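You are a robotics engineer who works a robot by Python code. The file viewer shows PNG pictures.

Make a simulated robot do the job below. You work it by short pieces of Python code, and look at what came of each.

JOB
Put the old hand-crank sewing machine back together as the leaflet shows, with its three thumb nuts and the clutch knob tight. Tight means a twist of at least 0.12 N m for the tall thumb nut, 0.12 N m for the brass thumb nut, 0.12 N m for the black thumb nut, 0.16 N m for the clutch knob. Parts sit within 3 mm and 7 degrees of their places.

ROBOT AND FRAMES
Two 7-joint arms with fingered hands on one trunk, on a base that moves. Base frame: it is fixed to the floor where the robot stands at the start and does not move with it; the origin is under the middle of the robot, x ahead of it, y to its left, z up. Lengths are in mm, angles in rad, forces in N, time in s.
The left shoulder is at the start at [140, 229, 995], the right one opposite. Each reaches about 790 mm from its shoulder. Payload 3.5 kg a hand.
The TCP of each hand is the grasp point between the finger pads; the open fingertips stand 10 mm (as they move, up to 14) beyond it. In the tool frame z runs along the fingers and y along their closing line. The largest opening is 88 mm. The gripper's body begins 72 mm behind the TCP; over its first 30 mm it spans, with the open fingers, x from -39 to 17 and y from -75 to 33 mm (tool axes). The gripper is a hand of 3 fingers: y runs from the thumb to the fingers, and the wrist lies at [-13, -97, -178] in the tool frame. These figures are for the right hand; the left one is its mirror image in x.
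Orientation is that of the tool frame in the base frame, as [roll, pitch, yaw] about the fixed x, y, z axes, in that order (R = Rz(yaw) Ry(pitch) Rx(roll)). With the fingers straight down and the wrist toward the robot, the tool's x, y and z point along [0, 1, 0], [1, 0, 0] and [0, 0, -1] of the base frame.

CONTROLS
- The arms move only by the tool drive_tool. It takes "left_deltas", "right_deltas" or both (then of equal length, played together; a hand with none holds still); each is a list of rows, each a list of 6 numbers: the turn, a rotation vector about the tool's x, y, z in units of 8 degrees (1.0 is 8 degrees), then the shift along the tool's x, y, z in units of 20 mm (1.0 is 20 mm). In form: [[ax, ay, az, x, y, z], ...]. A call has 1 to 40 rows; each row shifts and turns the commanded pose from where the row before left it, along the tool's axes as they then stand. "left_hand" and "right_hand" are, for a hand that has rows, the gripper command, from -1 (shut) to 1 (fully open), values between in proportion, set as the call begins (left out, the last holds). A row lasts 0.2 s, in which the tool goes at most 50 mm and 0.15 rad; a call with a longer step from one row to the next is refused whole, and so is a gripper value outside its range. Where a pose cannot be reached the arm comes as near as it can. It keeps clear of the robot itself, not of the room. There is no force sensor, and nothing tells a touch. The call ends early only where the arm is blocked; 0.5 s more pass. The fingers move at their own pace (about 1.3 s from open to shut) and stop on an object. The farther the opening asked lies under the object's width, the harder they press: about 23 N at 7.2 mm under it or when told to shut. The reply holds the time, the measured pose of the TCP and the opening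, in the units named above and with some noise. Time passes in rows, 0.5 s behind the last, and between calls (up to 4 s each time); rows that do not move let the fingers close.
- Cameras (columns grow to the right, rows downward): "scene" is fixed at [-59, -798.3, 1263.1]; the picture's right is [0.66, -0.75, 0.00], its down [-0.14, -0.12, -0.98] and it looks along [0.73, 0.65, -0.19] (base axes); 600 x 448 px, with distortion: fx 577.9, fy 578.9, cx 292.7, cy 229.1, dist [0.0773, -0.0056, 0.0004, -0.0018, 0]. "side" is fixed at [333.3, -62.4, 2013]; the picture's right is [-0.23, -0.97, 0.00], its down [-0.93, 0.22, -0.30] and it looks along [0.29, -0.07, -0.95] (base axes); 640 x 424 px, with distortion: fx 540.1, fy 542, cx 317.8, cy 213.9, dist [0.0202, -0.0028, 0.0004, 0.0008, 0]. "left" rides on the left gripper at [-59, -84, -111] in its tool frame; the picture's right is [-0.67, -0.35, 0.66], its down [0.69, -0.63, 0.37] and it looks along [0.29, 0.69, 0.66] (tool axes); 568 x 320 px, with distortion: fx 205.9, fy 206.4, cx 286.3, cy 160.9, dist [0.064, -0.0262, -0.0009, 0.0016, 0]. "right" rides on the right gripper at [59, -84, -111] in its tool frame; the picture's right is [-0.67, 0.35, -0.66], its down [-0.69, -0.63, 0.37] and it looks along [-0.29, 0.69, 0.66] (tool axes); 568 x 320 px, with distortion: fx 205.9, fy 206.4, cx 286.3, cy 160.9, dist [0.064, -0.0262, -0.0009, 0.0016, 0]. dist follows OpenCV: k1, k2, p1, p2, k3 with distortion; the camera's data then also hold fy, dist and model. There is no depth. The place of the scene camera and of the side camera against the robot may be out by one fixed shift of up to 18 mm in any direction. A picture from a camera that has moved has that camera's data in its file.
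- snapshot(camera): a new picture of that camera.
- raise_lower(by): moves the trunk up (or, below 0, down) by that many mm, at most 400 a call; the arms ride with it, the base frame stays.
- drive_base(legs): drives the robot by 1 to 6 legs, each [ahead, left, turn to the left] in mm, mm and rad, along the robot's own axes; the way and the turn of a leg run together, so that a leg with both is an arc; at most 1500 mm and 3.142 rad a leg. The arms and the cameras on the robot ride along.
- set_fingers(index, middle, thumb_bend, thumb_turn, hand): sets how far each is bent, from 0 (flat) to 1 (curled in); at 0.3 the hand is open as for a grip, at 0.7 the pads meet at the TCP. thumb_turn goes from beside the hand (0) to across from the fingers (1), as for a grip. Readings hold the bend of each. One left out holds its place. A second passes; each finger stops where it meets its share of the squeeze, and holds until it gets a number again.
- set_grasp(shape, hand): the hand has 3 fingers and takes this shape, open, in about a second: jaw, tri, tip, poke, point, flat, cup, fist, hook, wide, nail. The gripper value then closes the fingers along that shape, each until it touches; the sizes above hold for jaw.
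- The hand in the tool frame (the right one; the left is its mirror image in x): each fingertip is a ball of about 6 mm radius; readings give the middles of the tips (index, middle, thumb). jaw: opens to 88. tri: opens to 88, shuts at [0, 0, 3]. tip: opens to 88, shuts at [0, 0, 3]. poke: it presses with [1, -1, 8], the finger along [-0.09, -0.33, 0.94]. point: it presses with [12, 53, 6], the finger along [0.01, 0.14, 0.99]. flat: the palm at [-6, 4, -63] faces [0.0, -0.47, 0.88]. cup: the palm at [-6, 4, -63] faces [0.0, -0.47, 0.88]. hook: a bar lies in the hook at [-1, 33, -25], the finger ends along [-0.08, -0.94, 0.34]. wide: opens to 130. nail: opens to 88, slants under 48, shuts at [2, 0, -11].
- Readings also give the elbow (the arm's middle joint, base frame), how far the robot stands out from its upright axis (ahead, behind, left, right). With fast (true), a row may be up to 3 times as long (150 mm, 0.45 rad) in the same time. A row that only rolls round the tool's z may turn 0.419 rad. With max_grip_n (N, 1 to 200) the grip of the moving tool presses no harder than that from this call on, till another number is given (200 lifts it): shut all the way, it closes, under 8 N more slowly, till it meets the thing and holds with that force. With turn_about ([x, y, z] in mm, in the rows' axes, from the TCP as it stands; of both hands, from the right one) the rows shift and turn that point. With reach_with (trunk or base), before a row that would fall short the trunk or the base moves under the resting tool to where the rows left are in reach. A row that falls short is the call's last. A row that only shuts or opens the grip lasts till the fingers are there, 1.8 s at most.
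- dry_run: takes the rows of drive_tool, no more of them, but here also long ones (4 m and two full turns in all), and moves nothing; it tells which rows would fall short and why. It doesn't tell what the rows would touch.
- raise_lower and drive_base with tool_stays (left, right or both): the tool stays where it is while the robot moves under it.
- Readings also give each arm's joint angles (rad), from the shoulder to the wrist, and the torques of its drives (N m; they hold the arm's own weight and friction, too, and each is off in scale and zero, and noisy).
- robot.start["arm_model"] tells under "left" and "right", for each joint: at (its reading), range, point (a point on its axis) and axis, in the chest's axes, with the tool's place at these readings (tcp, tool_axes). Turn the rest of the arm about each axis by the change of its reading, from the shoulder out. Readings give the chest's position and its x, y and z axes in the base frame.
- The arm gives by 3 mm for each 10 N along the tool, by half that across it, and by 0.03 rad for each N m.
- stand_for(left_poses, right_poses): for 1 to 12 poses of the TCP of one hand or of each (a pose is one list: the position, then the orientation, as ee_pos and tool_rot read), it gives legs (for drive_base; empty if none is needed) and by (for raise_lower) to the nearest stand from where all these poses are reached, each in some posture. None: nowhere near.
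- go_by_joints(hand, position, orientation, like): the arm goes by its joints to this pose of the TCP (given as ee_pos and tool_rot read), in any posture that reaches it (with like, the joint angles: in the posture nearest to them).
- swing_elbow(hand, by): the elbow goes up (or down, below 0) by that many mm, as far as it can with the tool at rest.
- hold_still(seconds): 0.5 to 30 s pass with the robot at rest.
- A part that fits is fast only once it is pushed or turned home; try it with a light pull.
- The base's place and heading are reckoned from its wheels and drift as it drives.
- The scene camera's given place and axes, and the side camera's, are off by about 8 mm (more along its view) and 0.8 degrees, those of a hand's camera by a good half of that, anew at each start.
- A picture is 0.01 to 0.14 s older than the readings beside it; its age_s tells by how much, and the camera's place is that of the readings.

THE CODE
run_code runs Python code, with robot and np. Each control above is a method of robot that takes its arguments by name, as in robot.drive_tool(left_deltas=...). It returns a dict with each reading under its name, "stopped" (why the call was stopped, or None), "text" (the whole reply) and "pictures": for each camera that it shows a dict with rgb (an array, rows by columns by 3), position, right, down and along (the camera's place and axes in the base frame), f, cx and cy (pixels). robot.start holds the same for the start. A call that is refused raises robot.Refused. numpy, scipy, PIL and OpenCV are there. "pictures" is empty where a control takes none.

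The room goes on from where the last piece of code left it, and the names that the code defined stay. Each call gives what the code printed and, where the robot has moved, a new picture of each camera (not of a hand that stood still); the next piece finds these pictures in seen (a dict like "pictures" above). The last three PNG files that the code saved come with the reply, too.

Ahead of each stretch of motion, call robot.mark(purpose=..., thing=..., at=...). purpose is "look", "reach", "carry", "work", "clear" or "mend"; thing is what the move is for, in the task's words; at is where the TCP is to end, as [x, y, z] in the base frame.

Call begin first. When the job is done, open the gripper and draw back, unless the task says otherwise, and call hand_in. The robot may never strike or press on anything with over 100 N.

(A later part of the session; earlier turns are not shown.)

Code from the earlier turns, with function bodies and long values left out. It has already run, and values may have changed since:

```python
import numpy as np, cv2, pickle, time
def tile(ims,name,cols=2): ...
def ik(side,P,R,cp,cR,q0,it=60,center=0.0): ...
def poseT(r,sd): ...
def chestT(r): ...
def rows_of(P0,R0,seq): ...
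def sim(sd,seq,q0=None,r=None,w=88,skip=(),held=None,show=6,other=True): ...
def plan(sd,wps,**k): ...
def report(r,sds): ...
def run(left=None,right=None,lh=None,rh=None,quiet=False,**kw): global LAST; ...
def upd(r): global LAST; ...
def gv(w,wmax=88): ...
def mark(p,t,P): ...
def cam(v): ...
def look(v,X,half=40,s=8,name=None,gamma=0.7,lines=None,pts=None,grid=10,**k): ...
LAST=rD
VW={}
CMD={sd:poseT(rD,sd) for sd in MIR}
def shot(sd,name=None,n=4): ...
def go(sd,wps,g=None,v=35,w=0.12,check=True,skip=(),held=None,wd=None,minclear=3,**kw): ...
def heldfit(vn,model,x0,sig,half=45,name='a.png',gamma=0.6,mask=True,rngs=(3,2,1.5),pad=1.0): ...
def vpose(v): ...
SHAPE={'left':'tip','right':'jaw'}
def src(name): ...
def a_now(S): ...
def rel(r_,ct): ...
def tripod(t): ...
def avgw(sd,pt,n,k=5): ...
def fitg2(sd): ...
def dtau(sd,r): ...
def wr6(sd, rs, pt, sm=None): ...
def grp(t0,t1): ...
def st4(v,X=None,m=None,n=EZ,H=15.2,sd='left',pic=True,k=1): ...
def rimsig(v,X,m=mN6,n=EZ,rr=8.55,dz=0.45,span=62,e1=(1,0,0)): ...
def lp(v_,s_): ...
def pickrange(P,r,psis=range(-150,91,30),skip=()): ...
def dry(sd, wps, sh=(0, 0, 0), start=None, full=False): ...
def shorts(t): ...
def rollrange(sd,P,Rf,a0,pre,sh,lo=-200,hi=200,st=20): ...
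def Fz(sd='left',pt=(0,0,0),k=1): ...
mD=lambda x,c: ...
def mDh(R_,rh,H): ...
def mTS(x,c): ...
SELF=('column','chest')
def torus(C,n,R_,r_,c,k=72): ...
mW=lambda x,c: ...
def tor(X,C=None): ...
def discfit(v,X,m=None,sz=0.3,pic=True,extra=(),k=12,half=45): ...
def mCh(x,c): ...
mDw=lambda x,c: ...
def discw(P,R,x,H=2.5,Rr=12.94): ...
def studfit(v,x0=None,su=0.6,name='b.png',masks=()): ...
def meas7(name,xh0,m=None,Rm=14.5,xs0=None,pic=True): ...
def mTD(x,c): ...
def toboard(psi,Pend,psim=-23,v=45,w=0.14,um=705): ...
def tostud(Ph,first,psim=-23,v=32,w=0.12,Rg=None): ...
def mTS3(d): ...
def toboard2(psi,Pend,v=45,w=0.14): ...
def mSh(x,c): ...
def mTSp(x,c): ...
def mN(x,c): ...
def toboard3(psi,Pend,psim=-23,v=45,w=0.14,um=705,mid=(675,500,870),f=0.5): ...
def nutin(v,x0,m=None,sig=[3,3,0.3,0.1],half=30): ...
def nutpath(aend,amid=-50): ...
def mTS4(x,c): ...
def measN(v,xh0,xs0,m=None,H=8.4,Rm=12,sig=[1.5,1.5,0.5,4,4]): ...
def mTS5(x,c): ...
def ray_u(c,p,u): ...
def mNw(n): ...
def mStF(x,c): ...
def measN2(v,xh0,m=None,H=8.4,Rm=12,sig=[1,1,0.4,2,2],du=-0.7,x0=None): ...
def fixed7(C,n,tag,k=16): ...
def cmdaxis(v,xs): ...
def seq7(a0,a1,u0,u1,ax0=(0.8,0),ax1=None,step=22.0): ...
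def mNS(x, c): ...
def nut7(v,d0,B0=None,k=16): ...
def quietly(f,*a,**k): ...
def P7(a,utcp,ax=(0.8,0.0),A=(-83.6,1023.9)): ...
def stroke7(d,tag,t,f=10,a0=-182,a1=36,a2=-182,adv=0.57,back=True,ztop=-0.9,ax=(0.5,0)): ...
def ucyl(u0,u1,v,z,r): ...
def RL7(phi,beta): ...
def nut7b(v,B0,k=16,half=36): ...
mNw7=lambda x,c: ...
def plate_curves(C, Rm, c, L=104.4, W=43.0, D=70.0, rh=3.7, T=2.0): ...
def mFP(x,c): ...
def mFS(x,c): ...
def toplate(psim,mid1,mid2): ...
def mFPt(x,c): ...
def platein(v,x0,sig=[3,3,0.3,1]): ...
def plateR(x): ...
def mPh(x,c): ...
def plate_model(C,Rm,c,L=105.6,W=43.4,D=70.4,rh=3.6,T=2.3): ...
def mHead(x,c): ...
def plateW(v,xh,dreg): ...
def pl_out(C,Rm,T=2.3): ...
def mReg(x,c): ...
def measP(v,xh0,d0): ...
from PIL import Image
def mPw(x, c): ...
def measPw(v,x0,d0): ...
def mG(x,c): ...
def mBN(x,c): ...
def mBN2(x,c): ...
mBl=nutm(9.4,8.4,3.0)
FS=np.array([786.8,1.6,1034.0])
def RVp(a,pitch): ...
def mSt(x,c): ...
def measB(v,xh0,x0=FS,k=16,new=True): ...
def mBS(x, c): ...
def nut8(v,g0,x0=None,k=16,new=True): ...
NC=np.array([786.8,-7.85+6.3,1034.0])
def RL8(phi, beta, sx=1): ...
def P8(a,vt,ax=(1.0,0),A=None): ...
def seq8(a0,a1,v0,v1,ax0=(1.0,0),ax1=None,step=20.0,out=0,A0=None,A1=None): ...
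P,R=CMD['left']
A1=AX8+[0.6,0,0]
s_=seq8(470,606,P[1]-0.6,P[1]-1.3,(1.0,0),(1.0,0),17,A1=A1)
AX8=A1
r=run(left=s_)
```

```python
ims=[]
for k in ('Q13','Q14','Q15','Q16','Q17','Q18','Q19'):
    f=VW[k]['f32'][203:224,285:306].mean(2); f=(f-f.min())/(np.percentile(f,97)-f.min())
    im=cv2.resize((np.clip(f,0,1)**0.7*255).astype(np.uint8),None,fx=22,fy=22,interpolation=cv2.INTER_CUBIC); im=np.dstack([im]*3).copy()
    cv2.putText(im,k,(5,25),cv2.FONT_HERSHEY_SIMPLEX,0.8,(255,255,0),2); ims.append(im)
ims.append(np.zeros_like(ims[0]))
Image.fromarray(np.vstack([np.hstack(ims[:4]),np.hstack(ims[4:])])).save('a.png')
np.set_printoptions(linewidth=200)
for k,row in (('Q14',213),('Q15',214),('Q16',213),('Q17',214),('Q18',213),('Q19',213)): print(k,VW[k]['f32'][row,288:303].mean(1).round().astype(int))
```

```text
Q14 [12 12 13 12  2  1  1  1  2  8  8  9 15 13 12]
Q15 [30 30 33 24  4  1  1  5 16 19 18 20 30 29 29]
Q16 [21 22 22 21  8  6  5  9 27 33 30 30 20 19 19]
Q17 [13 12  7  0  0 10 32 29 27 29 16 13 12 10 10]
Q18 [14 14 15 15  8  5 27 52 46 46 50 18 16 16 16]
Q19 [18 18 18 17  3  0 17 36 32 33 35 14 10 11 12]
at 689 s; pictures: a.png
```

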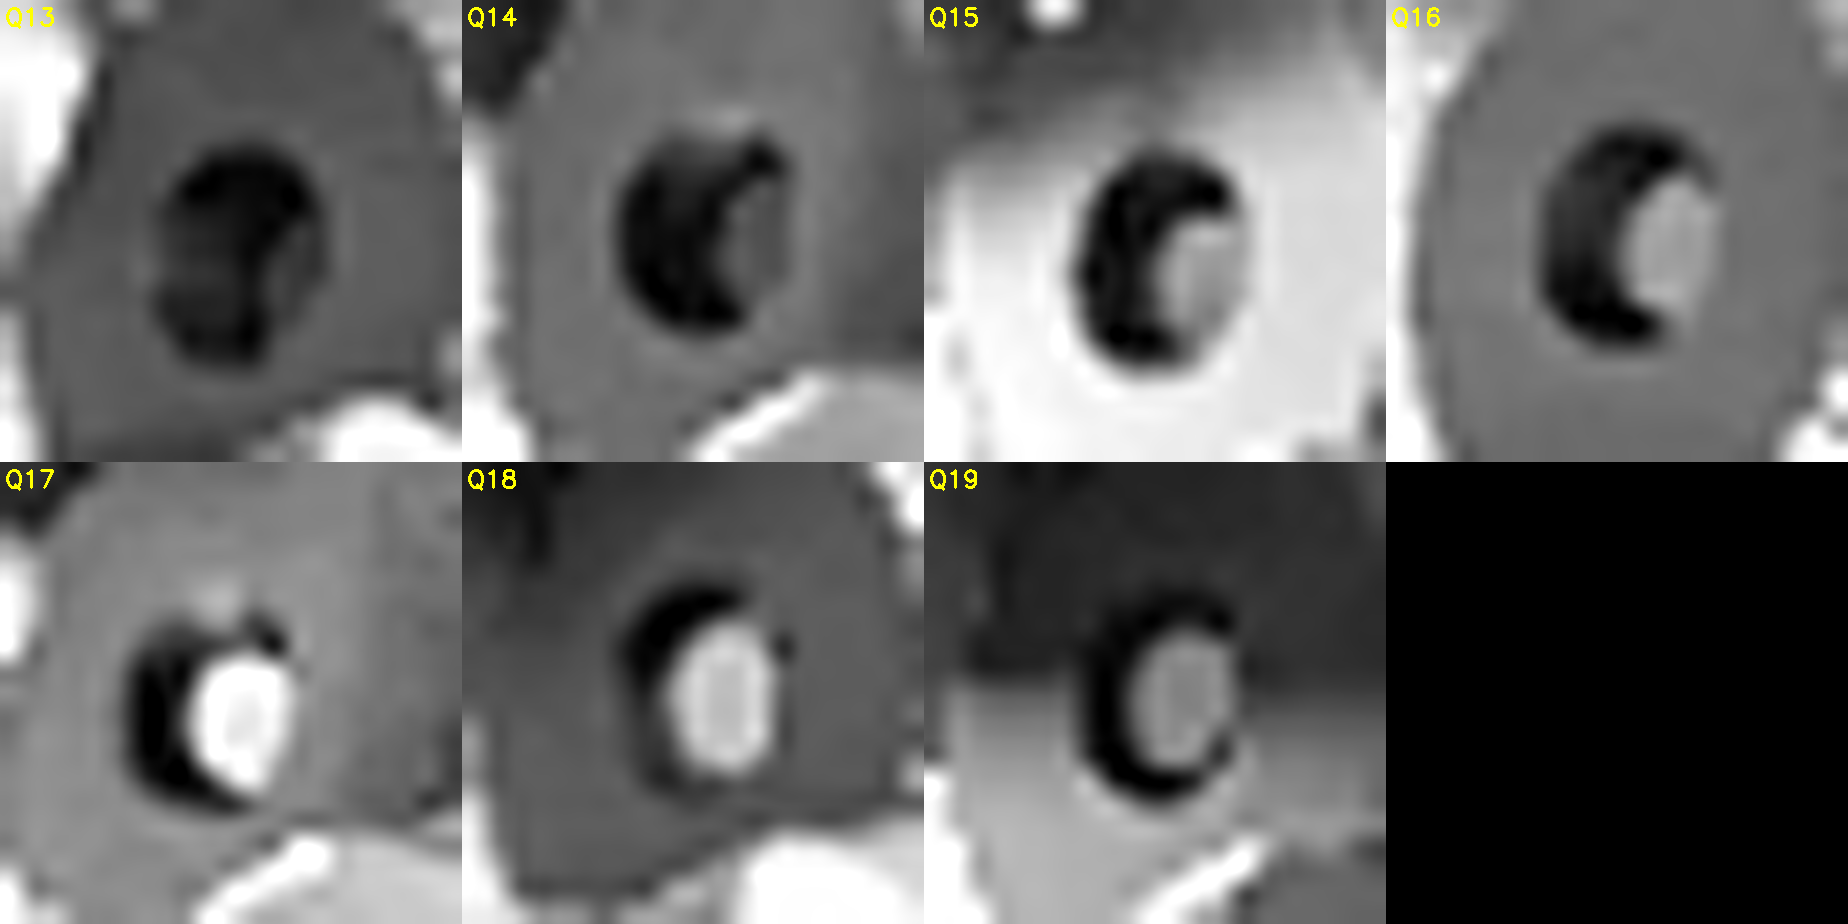

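```python
P,R=CMD['left']
A1=np.array([790.0,0,1033.9])
s_=[(P,R)]+seq8(606,40,P[1],3.9,(1.0,0),(1.0,0),21,out=4,A1=A1)
print(len(s_),robot.dry_run(left_deltas=rows_of(*CMD['left'],s_))['text'].split('\n')[0][:300])
r=run(left=s_,lh=gv(33),max_grip_n=30); print(Fz()); AX8=A1
x8,t8=nut8('Q20',9.4,FS)
shot_=heldfit('Q20',mBl,[1.5,0,1,0,0],[2,2,0.5,0.3,0.3],half=30)
```

```text
29 every row is in reach
NOTE ["left joints allow a turn about the tool's z of: [6.283, -1.396]"]
left P [ 788.3    3.2 1035.7] err [-2.5 -0.7  1.2] rot [ 0.2  0.4 -0.1] w 34.5 q [ 1.87  0.91 -2.08  1.97  2.27  0.33  1.68] elb [ 634.  390. 1290.] stop None
[-1.2  1.4  0.8]
Q20 ee-cmd [-2.5 -0.7  1.2] cam-cmd [-2.2 -1.   2.7] rot [0.16 0.4  0.04]
fit [ 786.54    2.13 1033.7     8.13] +- [0.16 0.59 0.42 0.41] n 98 med px 0.33
gap -0.27 nut top in tool [3.25 0.91 2.24] cmd that centres the TCP on the nut top [ 788.86    1.66 1031.76] [[-4.8, 21.3, 3.0], [9.0, 22.2, 2.9], [-0.2, -22.7, 2.3]]
fit [1.86 0.38 0.77 0.01 0.01] +- [0.28 0.38 0.47 0.3  0.3 ] n 65 med px 0.33
at 696 s; pictures: scene, left, side, a.png
```

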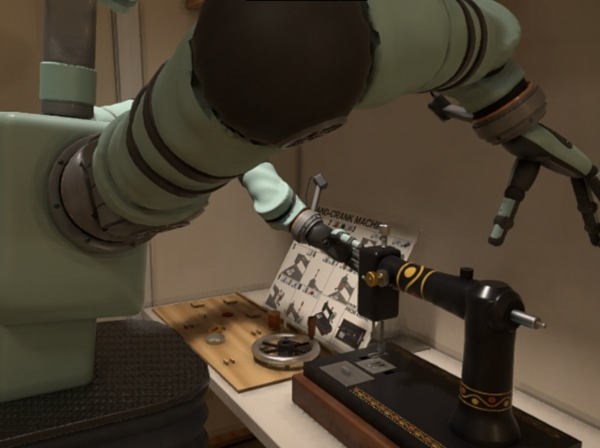

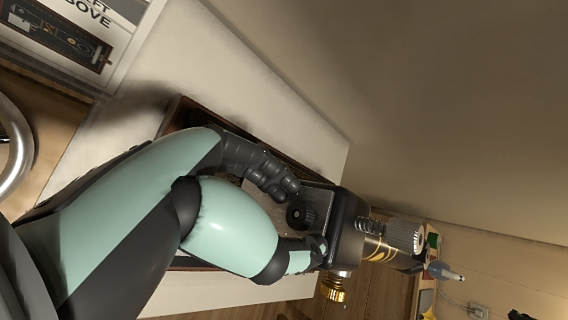

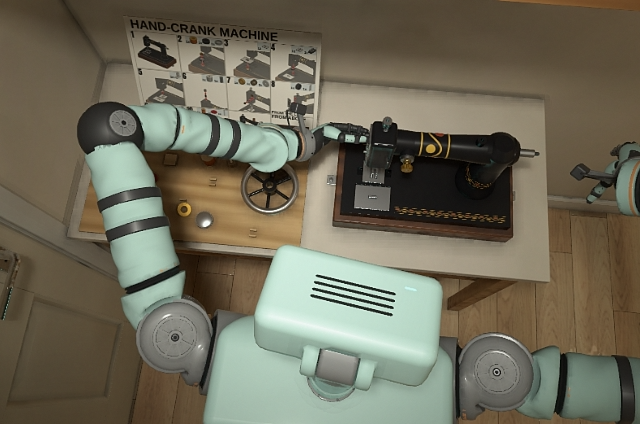

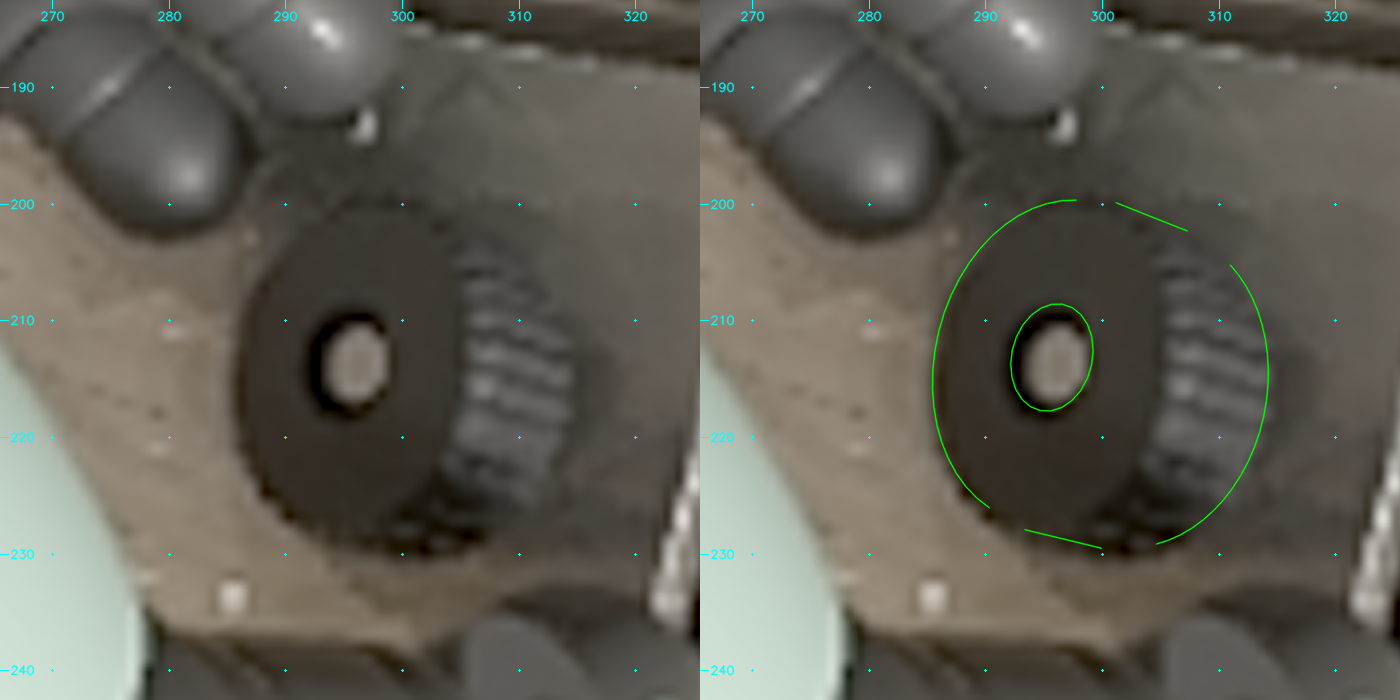

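```python
P,R=CMD['left']; vt=P[1]-0.2; a=40; AX8=AX8+[-0.3,0,-0.4]
r=run(left=[P8(40,vt)],lh=-1,max_grip_n=10,quiet=True); print('closed',r['left_fingertips'])
for a1 in (215,300,370,440):
    s_=seq8(a,a1,vt,vt-(a1-a)/360*0.7,(1.0,0),(1.0,0),18)
    t=robot.dry_run(left_deltas=rows_of(*CMD['left'],s_))['text'].split('\n')[0][:300]
    if 'every row' not in t: print(t); break
    r=run(left=s_,quiet=True); vt-=(a1-a)/360*0.7; a=a1; shot('left','Q21_%d'%a,6)
    print(a,Fz(),r['left_fingertips'],r['left_width'])
    if r['left_fingertips'][2][0]<-3.0 or r['stopped'] or r['left_width']<9: break
report(r,{'left':0})
tile([look(cam(k),vpose(k)[0],30,12,None,0.5) for k in VW if k.startswith('Q21_')],'a.png',2)
```

```text
NOTE ["left joints allow a turn about the tool's z of: [6.283, -1.396]"]
closed [[-5.3, 10.4, 3.3], [9.1, 10.7, 3.3], [0.3, -14.4, 2.3]]
NOTE ["left joints allow a turn about the tool's z of: [6.283, -4.363]"]
Q21_215 ee-cmd [-3.8 -0.2 -0.1] cam-cmd [-3.   0.1 -2.1] rot [ 0.5   0.18 -0.22]
215 [-2.9  1.6 -0.3] [[-5.3, 10.4, 3.3], [9.1, 11.7, 2.8], [-1.0, -13.2, 2.2]] 14.8
NOTE ["left joints allow a turn about the tool's z of: [5.585, -5.934]"]
Q21_300 ee-cmd [-2.5  0.2  1. ] cam-cmd [-2.4 -0.3  0.7] rot [ 0.22  0.1  -0.37]
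300 [-2.8  1.7  1. ] [[-4.8, 12.7, 3.7], [8.8, 10.1, 3.2], [-1.1, -13.5, 1.3]] 13.5
NOTE ["left joints allow a turn about the tool's z of: [4.363, -6.283]"]
Q21_370 ee-cmd [-17.5  -0.5  -0.5] cam-cmd [-18.3   0.4   0.3] rot [ 0.3   0.66 -1.19]
370 [-29.1   1.1  -7.7] [[-1.2, 9.6, 3.1], [8.7, 7.0, 1.6], [0.3, -3.1, -0.8]] 10.6
NOTE ["left joints allow a turn about the tool's z of: [3.142, -6.283]"]
Q21_440 ee-cmd [-3.1  3.6 -2. ] cam-cmd [-2.9  3.8 -1.9] rot [ 0.34  0.23 -0.2 ]
440 [-0.4  8.3 -9.9] [[-4.4, 10.1, 2.6], [9.1, 5.4, 2.3], [6.1, -6.4, -0.5]] 7.2
left P [ 786.7    6.5 1032.5] err [-3.1  3.6 -2. ] rot [ 0.4  0.1 -0.2] w 7.2 q [ 1.8   0.8  -2.21  1.99 -0.61 -1.06 -1.62] elb [ 649.  369. 1263.] stop None
at 705 s; pictures: scene, left, side, a.png
```

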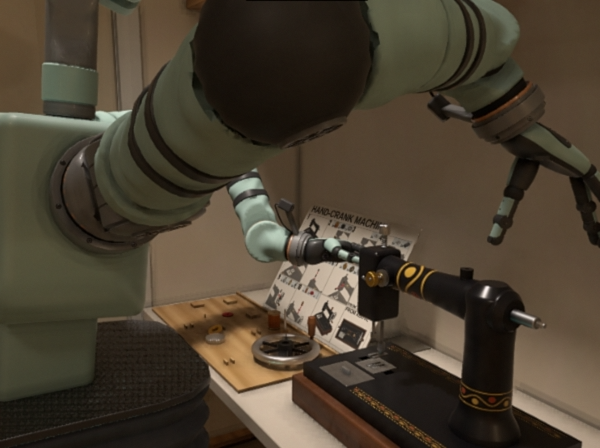

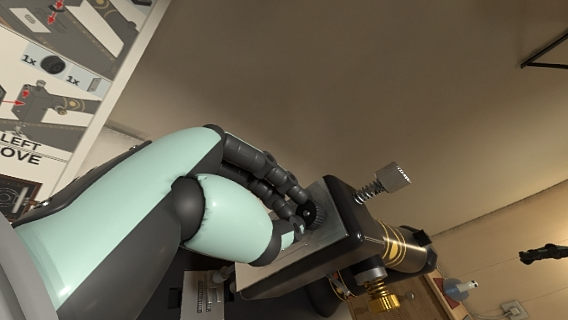

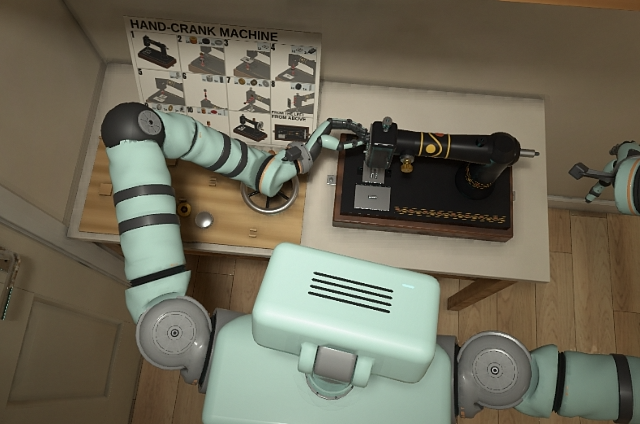

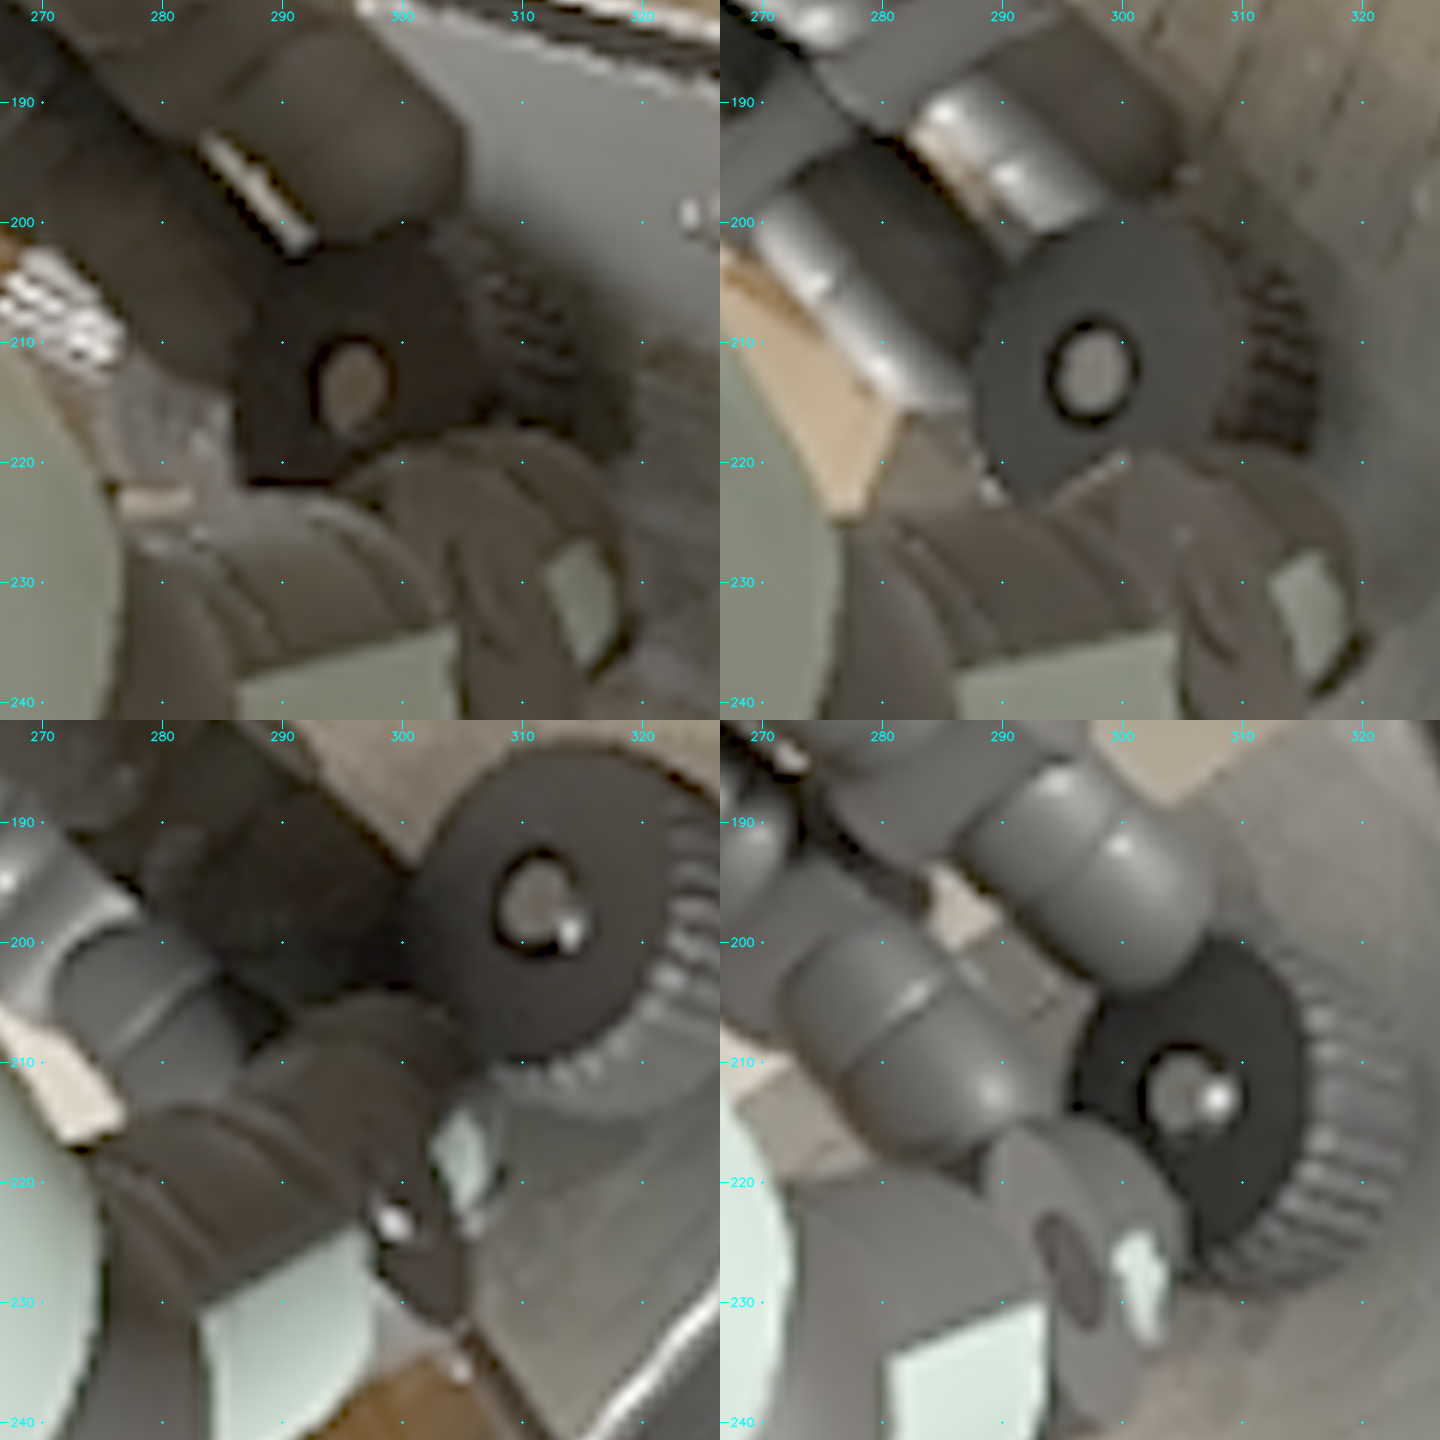

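```python
P,R=CMD['left']; mark('mend','black thumb nut',P+[0,22,0])
r=run(left=[(P+[0,d,0],R) for d in (5,12,18,22)],lh=gv(40),max_grip_n=30); print(Fz(),r['left_fingertips'])
x8,t8=nut8('Q22',8.6,FS)
v=VW['Q22']
Image.fromarray(np.clip(v['f32'],0,255).astype(np.uint8)[130:320,220:430]).resize((1260,1140),Image.LANCZOS).save('b.png')
```

```text
NOTE ["left joints allow a turn about the tool's z of: [3.142, -6.283]"]
left P [ 786.7   24.  1034.9] err [-3.1 -0.9  0.4] rot [ 0.3  0.  -0.1] w 38.2 q [ 1.81  0.87 -2.22  2.02 -0.67 -1.03 -1.61] elb [ 643.  385. 1259.] stop None
[-0.4  0.9  0. ] [[-6.6, 26.3, 3.1], [8.6, 25.4, 3.4], [0.9, -26.2, 2.8]]
Q22 ee-cmd [-3.1 -0.9  0.4] cam-cmd [-1.5 -0.9  1.1] rot [ 0.17 -0.01 -0.1 ]
fit [ 786.94    2.64 1034.83    8.29] +- [0.24 0.48 0.23 0.4 ] n 163 med px 0.31
gap -0.11 nut top in tool [ 0.45 -0.5  22.57] cmd that centres the TCP on the nut top [ 789.31    2.35 1034.13] [[-6.6, 26.3, 3.1], [8.6, 25.4, 3.4], [0.9, -26.2, 2.8]]
at 706 s; pictures: scene, left, side, a.png, b.png
```

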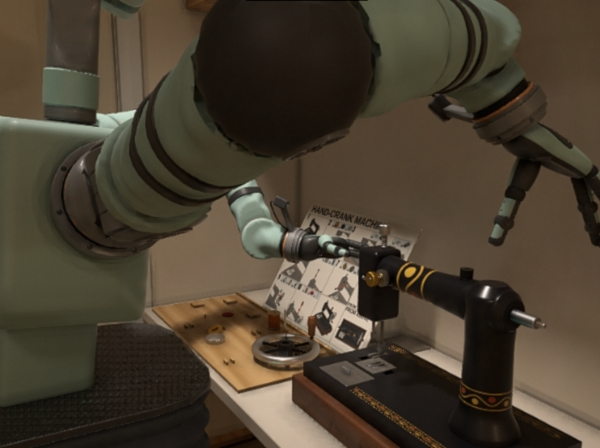

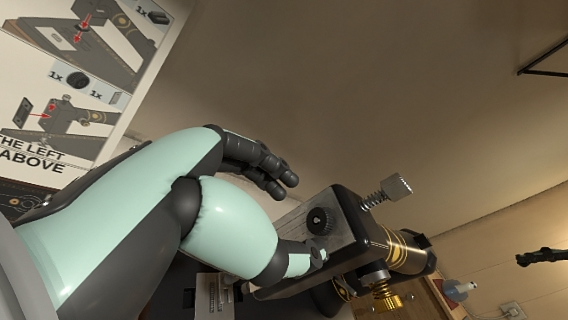

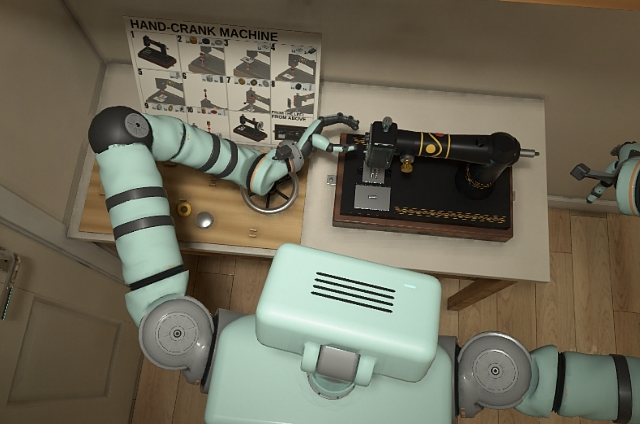

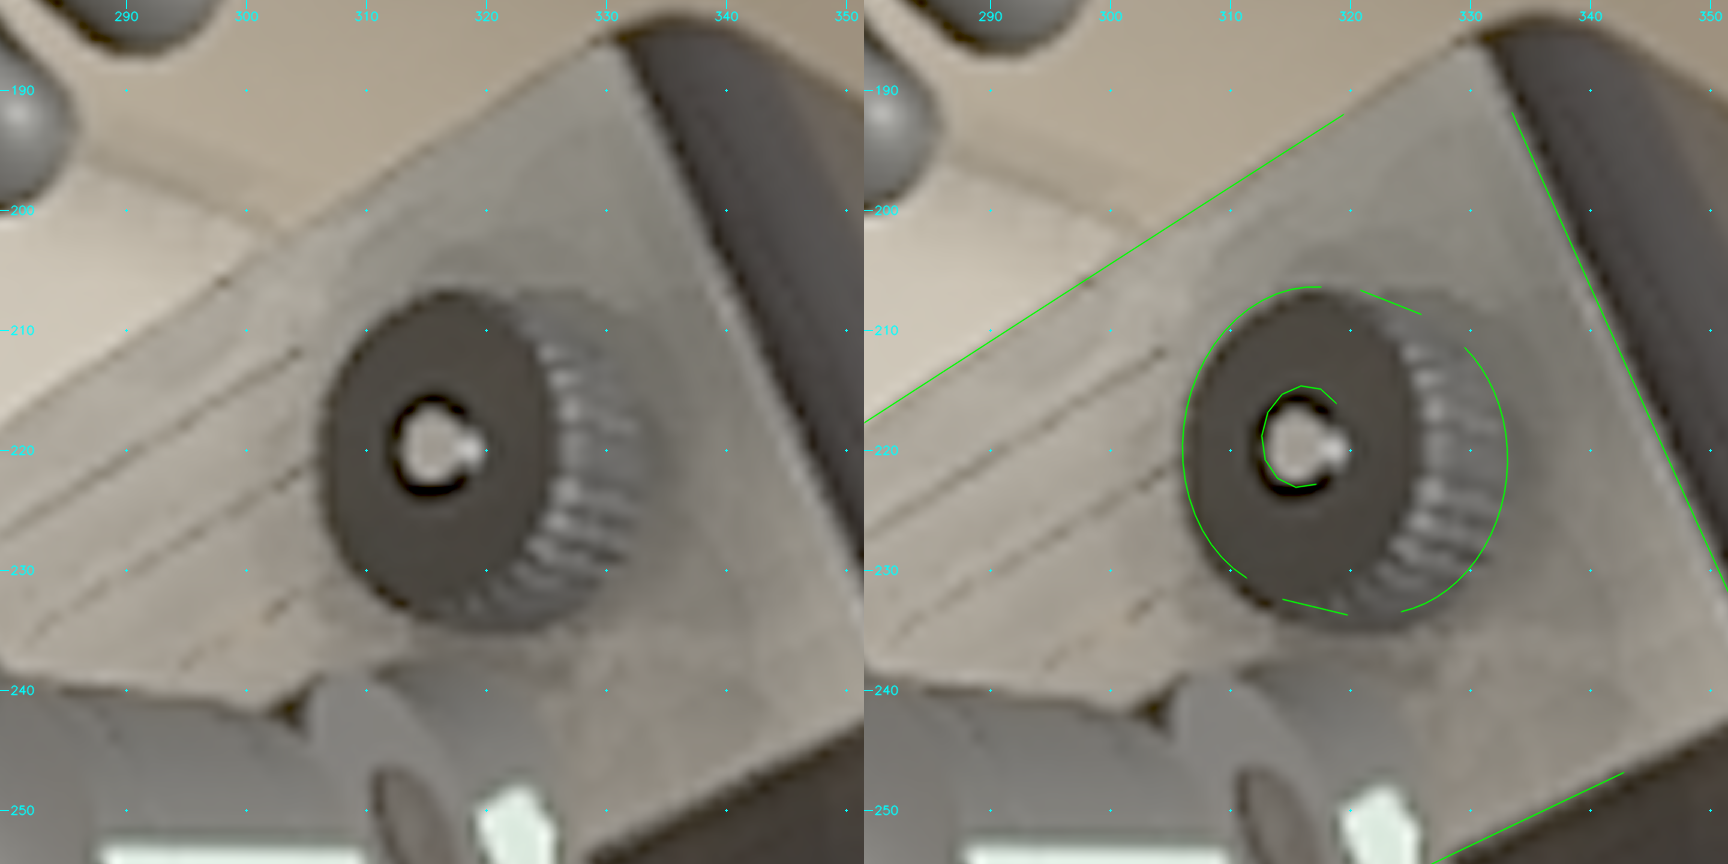

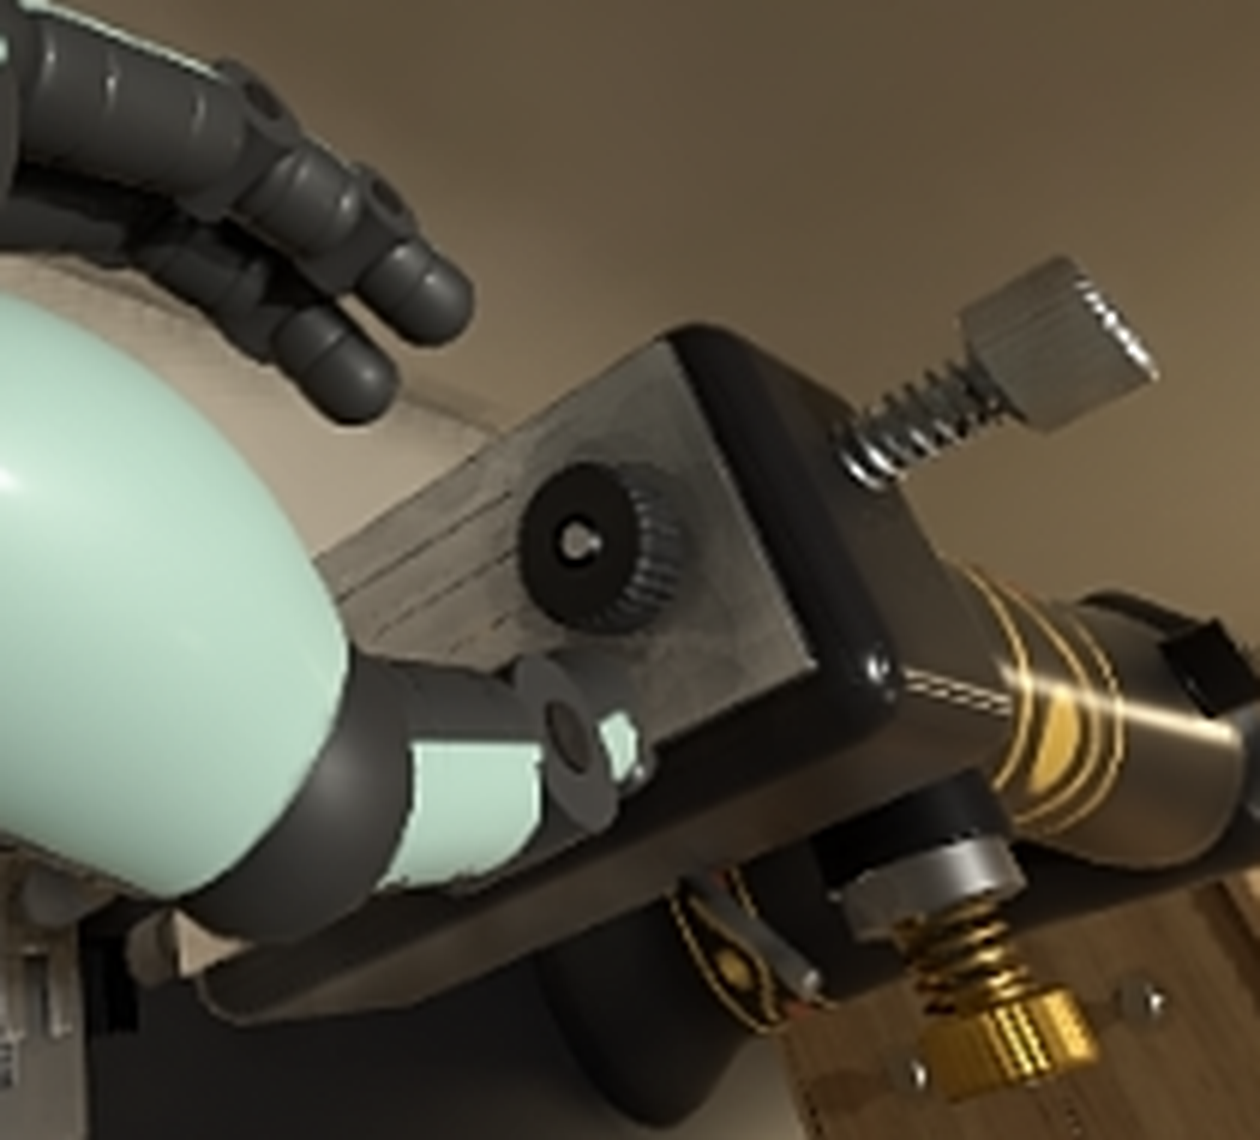

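```python
SHAPE['left']='tip'
def tp(phi,beta,sx,back=0,zc=0.5,dv=0):
    R=RL8(phi,beta,sx); return NC+[0,dv,0]-R@np.array([0,0,zc+back]),R
for name,sx,phis in (('A',-1,(100,110,50)),('A2',-1,(100,125,65)),('B',1,(-80,75,15)),('B2',1,(-80,60,0))):
    p0,p1,p2=phis
    wps=[]
    for t in (0.33,0.66,1.0):
        ph=p0+(p1-p0)*t; be=90-65*t; wps.append(tp(ph,be,sx,back=28,dv=6*t))
    wps+=[tp(p1,25,sx,dv=1.5)]+[tp(ph,25,sx) for ph in np.linspace(p1,p2,4)[1:]]
    s_=plan('left',wps,v=35,w=0.135)
    q,wo,Q=sim('left',s_,w=30,skip=tuple(SELF)+('fstud',),show=6)
    print(name,len(s_),robot.dry_run(left_deltas=rows_of(*CMD['left'],s_)[:40])['text'].split('\n')[0][:300])
    print(Q[-13::4].round(2),np.abs(np.diff(Q,axis=0)).max(1).round(2))
SHAPE['left']='jaw'
```

```text
left 19 rows ikerr 149.6 q [ 2.81 -0.32 -2.54  2.11 -2.83  1.27  0.22] elbow [ 464.   15. 1354.] | tips/fplate -1@17, fingers/fplate -0@15, tips/head 2@12, fingers/head 3@14, tips/topstud 23@18, fingers/topstud 24@18
A 19 every row is in reach
[[ 2.36  0.73 -2.39  1.89 -0.9   0.03 -1.79]
 [ 2.48  0.47 -2.46  1.81 -1.03  0.16 -1.67]
 [ 2.1   0.78 -1.95  2.1  -2.83  1.16 -1.01]
 [ 2.81 -0.32 -2.54  2.11 -2.83  1.27  0.22]] [0.13 0.14 0.15 0.17 0.19 0.22 0.22 0.2  0.09 0.25 1.07 0.39 0.27 0.4  0.35 1.45 0.19 0.07]
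left 19 rows ikerr 82.9 q [ 2.67  0.1  -2.5   2.06 -2.83  0.92 -0.02] elbow [ 529.  111. 1414.] | tips/fplate -1@12, fingers/fplate -0@17, tips/head 2@12, fingers/head 3@14, tips/topstud 24@11, fingers/topstud 25@18
A2 19 left hand would fall short: row 17, 18, 19 (row 17: joint 5 at its end (1 is at the shoulder); short by 0.0 mm and 0.052 rad; another posture of the arm reaches the last pose; with reach_with the robot looks for a place from which the rows are in reach)
[[ 2.05  0.9  -1.97  1.77 -1.17  0.5  -1.85]
 [ 2.1   0.69 -1.97  1.59 -1.19  0.82 -2.06]
 [ 2.36  0.61 -2.24  1.98 -2.47  0.58 -0.68]
 [ 2.67  0.1  -2.5   2.06 -2.83  0.92 -0.02]] [0.16 0.17 0.2  0.27 0.36 0.28 0.22 0.2  0.07 0.15 0.22 0.34 0.6  0.43 0.28 0.43 0.32 0.72]
left 32 rows ikerr 0.2 q [ 2.64  0.22 -2.52  2.04  0.24 -0.36  0.13] elbow [ 542.  144. 1424.] | tips/fplate -1@26, fingers/fplate 1@25, tips/head 2@26, fingers/head 4@26, tips/topstud 21@30, fingers/topstud 24@28
B 32 every row is in reach
[[ 2.45  0.53 -2.45  1.63 -0.09  0.94 -0.31]
 [ 2.34  0.35 -2.47  1.33 -0.14  1.27 -0.24]
 [ 2.56  0.36 -2.49  1.8   0.06  0.37 -0.06]
 [ 2.64  0.22 -2.52  2.04  0.24 -0.36  0.13]] [0.05 0.05 0.05 0.05 0.05 0.05 0.08 0.14 0.13 0.12 0.11 0.11 0.12 0.15 0.23 0.63 0.2  0.21 0.21 0.21 0.21 0.12 0.16 0.23 0.22 0.22 0.22 0.23 0.23 0.18 0.09]
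left 30 rows ikerr 0.2 q [ 2.61  0.11 -2.5   2.12  0.48 -0.82  0.15] elbow [ 546.  116. 1403.] | tips/fplate -1@24, fingers/fplate 1@22, tips/head 2@24, fingers/head 4@23, tips/topstud 21@26, fingers/topstud 24@24
B2 30 every row is in reach
[[ 2.56  0.52 -2.5   1.87  0.12  0.49 -0.36]
 [ 2.48  0.35 -2.52  1.57  0.04  0.85 -0.22]
 [ 2.62  0.3  -2.5   1.96  0.25 -0.07 -0.04]
 [ 2.61  0.11 -2.5   2.12  0.48 -0.82  0.15]] [0.05 0.05 0.05 0.05 0.05 0.06 0.14 0.14 0.14 0.13 0.12 0.12 0.13 0.19 0.27 0.71 0.21 0.21 0.2  0.12 0.14 0.23 0.23 0.23 0.23 0.24 0.23 0.19 0.09]
at 706 s; pictures: scene, side
```

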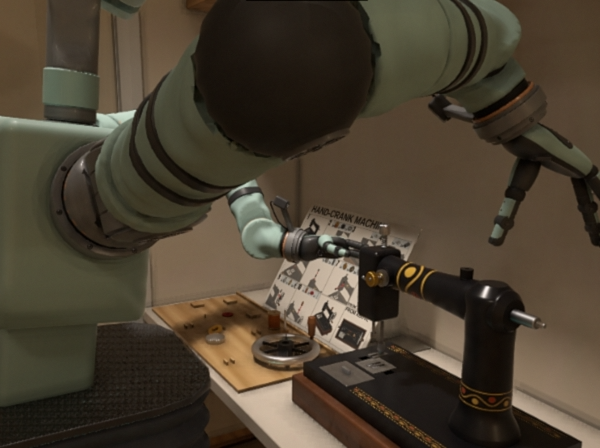

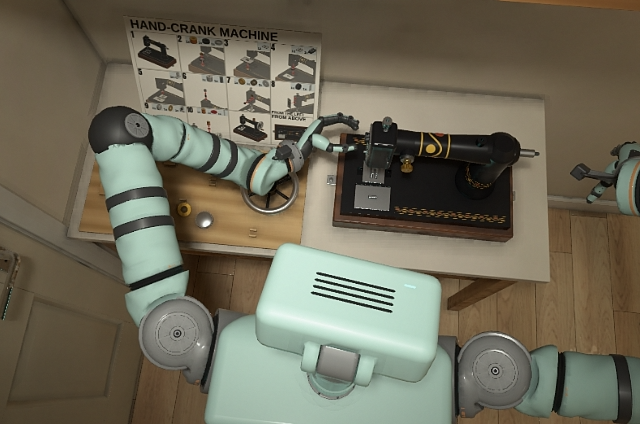

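```python
mark('reach','black thumb nut',NC)
r=upd(robot.set_grasp(shape='tip',hand='left')); SHAPE['left']='tip'
wps=[]
for t in (0.33,0.66,1.0):
    wps.append(tp(-80+150*t,90-65*t,1,back=26,dv=5))
r=go('left',wps,g=gv(31),w=0.14,skip=tuple(SELF)+('fstud',),wd=40,max_grip_n=30)
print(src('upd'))
```

```text
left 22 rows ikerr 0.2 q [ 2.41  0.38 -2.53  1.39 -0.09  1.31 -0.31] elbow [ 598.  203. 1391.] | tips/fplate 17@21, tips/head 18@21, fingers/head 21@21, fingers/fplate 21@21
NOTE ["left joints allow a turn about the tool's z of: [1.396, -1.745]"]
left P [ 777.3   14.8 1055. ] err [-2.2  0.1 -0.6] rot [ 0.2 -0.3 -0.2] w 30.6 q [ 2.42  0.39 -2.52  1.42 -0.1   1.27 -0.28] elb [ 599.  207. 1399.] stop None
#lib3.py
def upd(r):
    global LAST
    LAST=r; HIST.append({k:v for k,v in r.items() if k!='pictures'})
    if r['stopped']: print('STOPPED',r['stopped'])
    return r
at 712 s; pictures: scene, left, side
```

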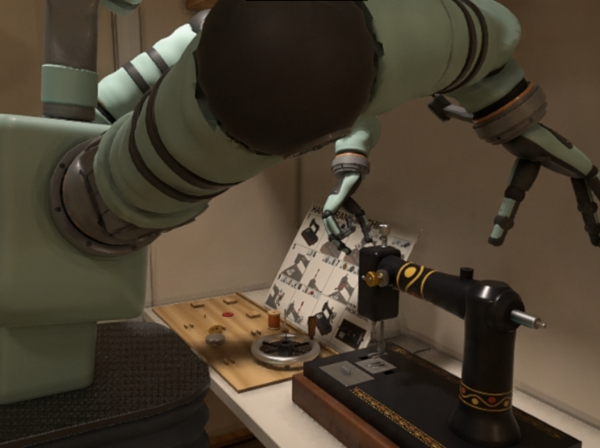

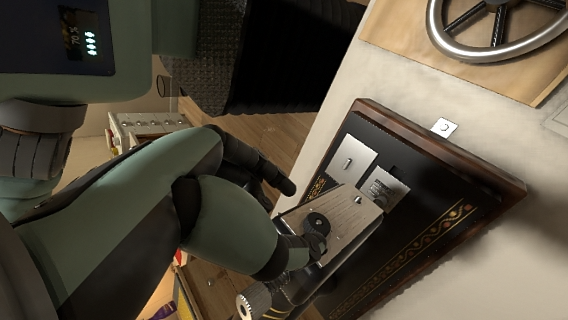

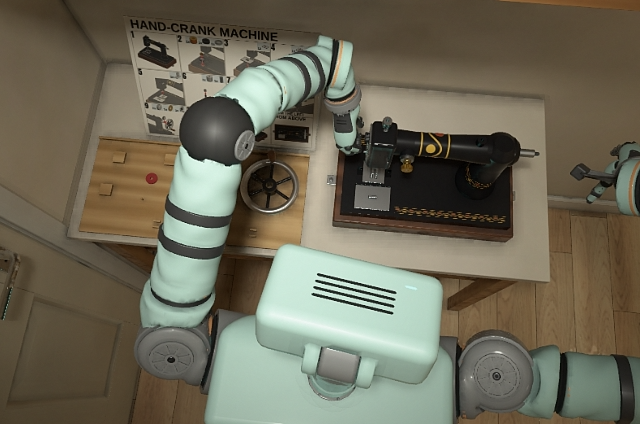

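```python
P,R=poseT(LAST,'left'); cp,cR=chestT(LAST)
q0,e,ea,pts=ik('left',P,R,cp,cR,np.array([1.7,0.65,-1.3,1.42,-1.6,1.65,0.35]),40,0.0); print(q0,pts[3])
s_=plan('left',[tp(70,25,1)]+[tp(ph,25,1) for ph in (50,30,12)],v=35,w=0.135)
q,wo,Q=sim('left',s_,q0=q0,w=30,skip=tuple(SELF)+('fstud',),show=6); print(Q.round(2)[::2])
r=upd(robot.swing_elbow(hand='left',by=float(pts[3][2]-1399))); report(r,{'left':0}); print(r['text'].split('\n')[0:2])
x8,t8=nut8('Q23',8.5,FS)
```

```text
[ 1.68  0.66 -1.29  1.41 -1.54  1.71  0.36] [ 661.84  323.43 1235.35]
left 10 rows ikerr 0.0 q [ 1.71  0.72 -1.54  2.09 -2.69  1.32  1.25] elbow [ 658.  338. 1242.] | tips/fplate -1@4, fingers/fplate 1@2, tips/head 2@2, fingers/head 4@2, tips/topstud 21@7, fingers/topstud 24@5
[[ 1.67  0.6  -1.3   1.34 -1.54  1.69  0.34]
 [ 1.66  0.66 -1.3   1.55 -1.69  1.5   0.53]
 [ 1.67  0.71 -1.34  1.77 -1.92  1.34  0.76]
 [ 1.7   0.74 -1.42  1.95 -2.24  1.27  1.01]
 [ 1.71  0.72 -1.52  2.07 -2.61  1.3   1.22]]
left P [ 778.9   15.3 1055.6] err [-0.6  0.7  0. ] rot [ 0.3 -0.1 -0.4] w 30.6 q [ 1.66  0.65 -1.24  1.43 -1.59  1.75  0.38] elb [ 665.  327. 1226.] stop None
['clock: 714.0', 'left_ee_pos: [741.5, -239.1, 1055.6]']
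Q23 ee-cmd [-0.6  0.7  0. ] cam-cmd [-0.6  1.3 -0.8] rot [ 0.4  -0.04 -0.38]
fit [ 788.44    2.52 1035.94    9.71] +- [0.12 0.33 0.52 0.34] n 201 med px 0.14
gap 1.31 nut top in tool [ 2.73 -2.42 24.72] cmd that centres the TCP on the nut top [ 789.13    1.72 1036.43] [[0.7, 21.8, 3.3], [7.9, -2.1, -38.4], [0.2, -21.6, 2.9]]
at 714 s; pictures: scene, side, a.png
```

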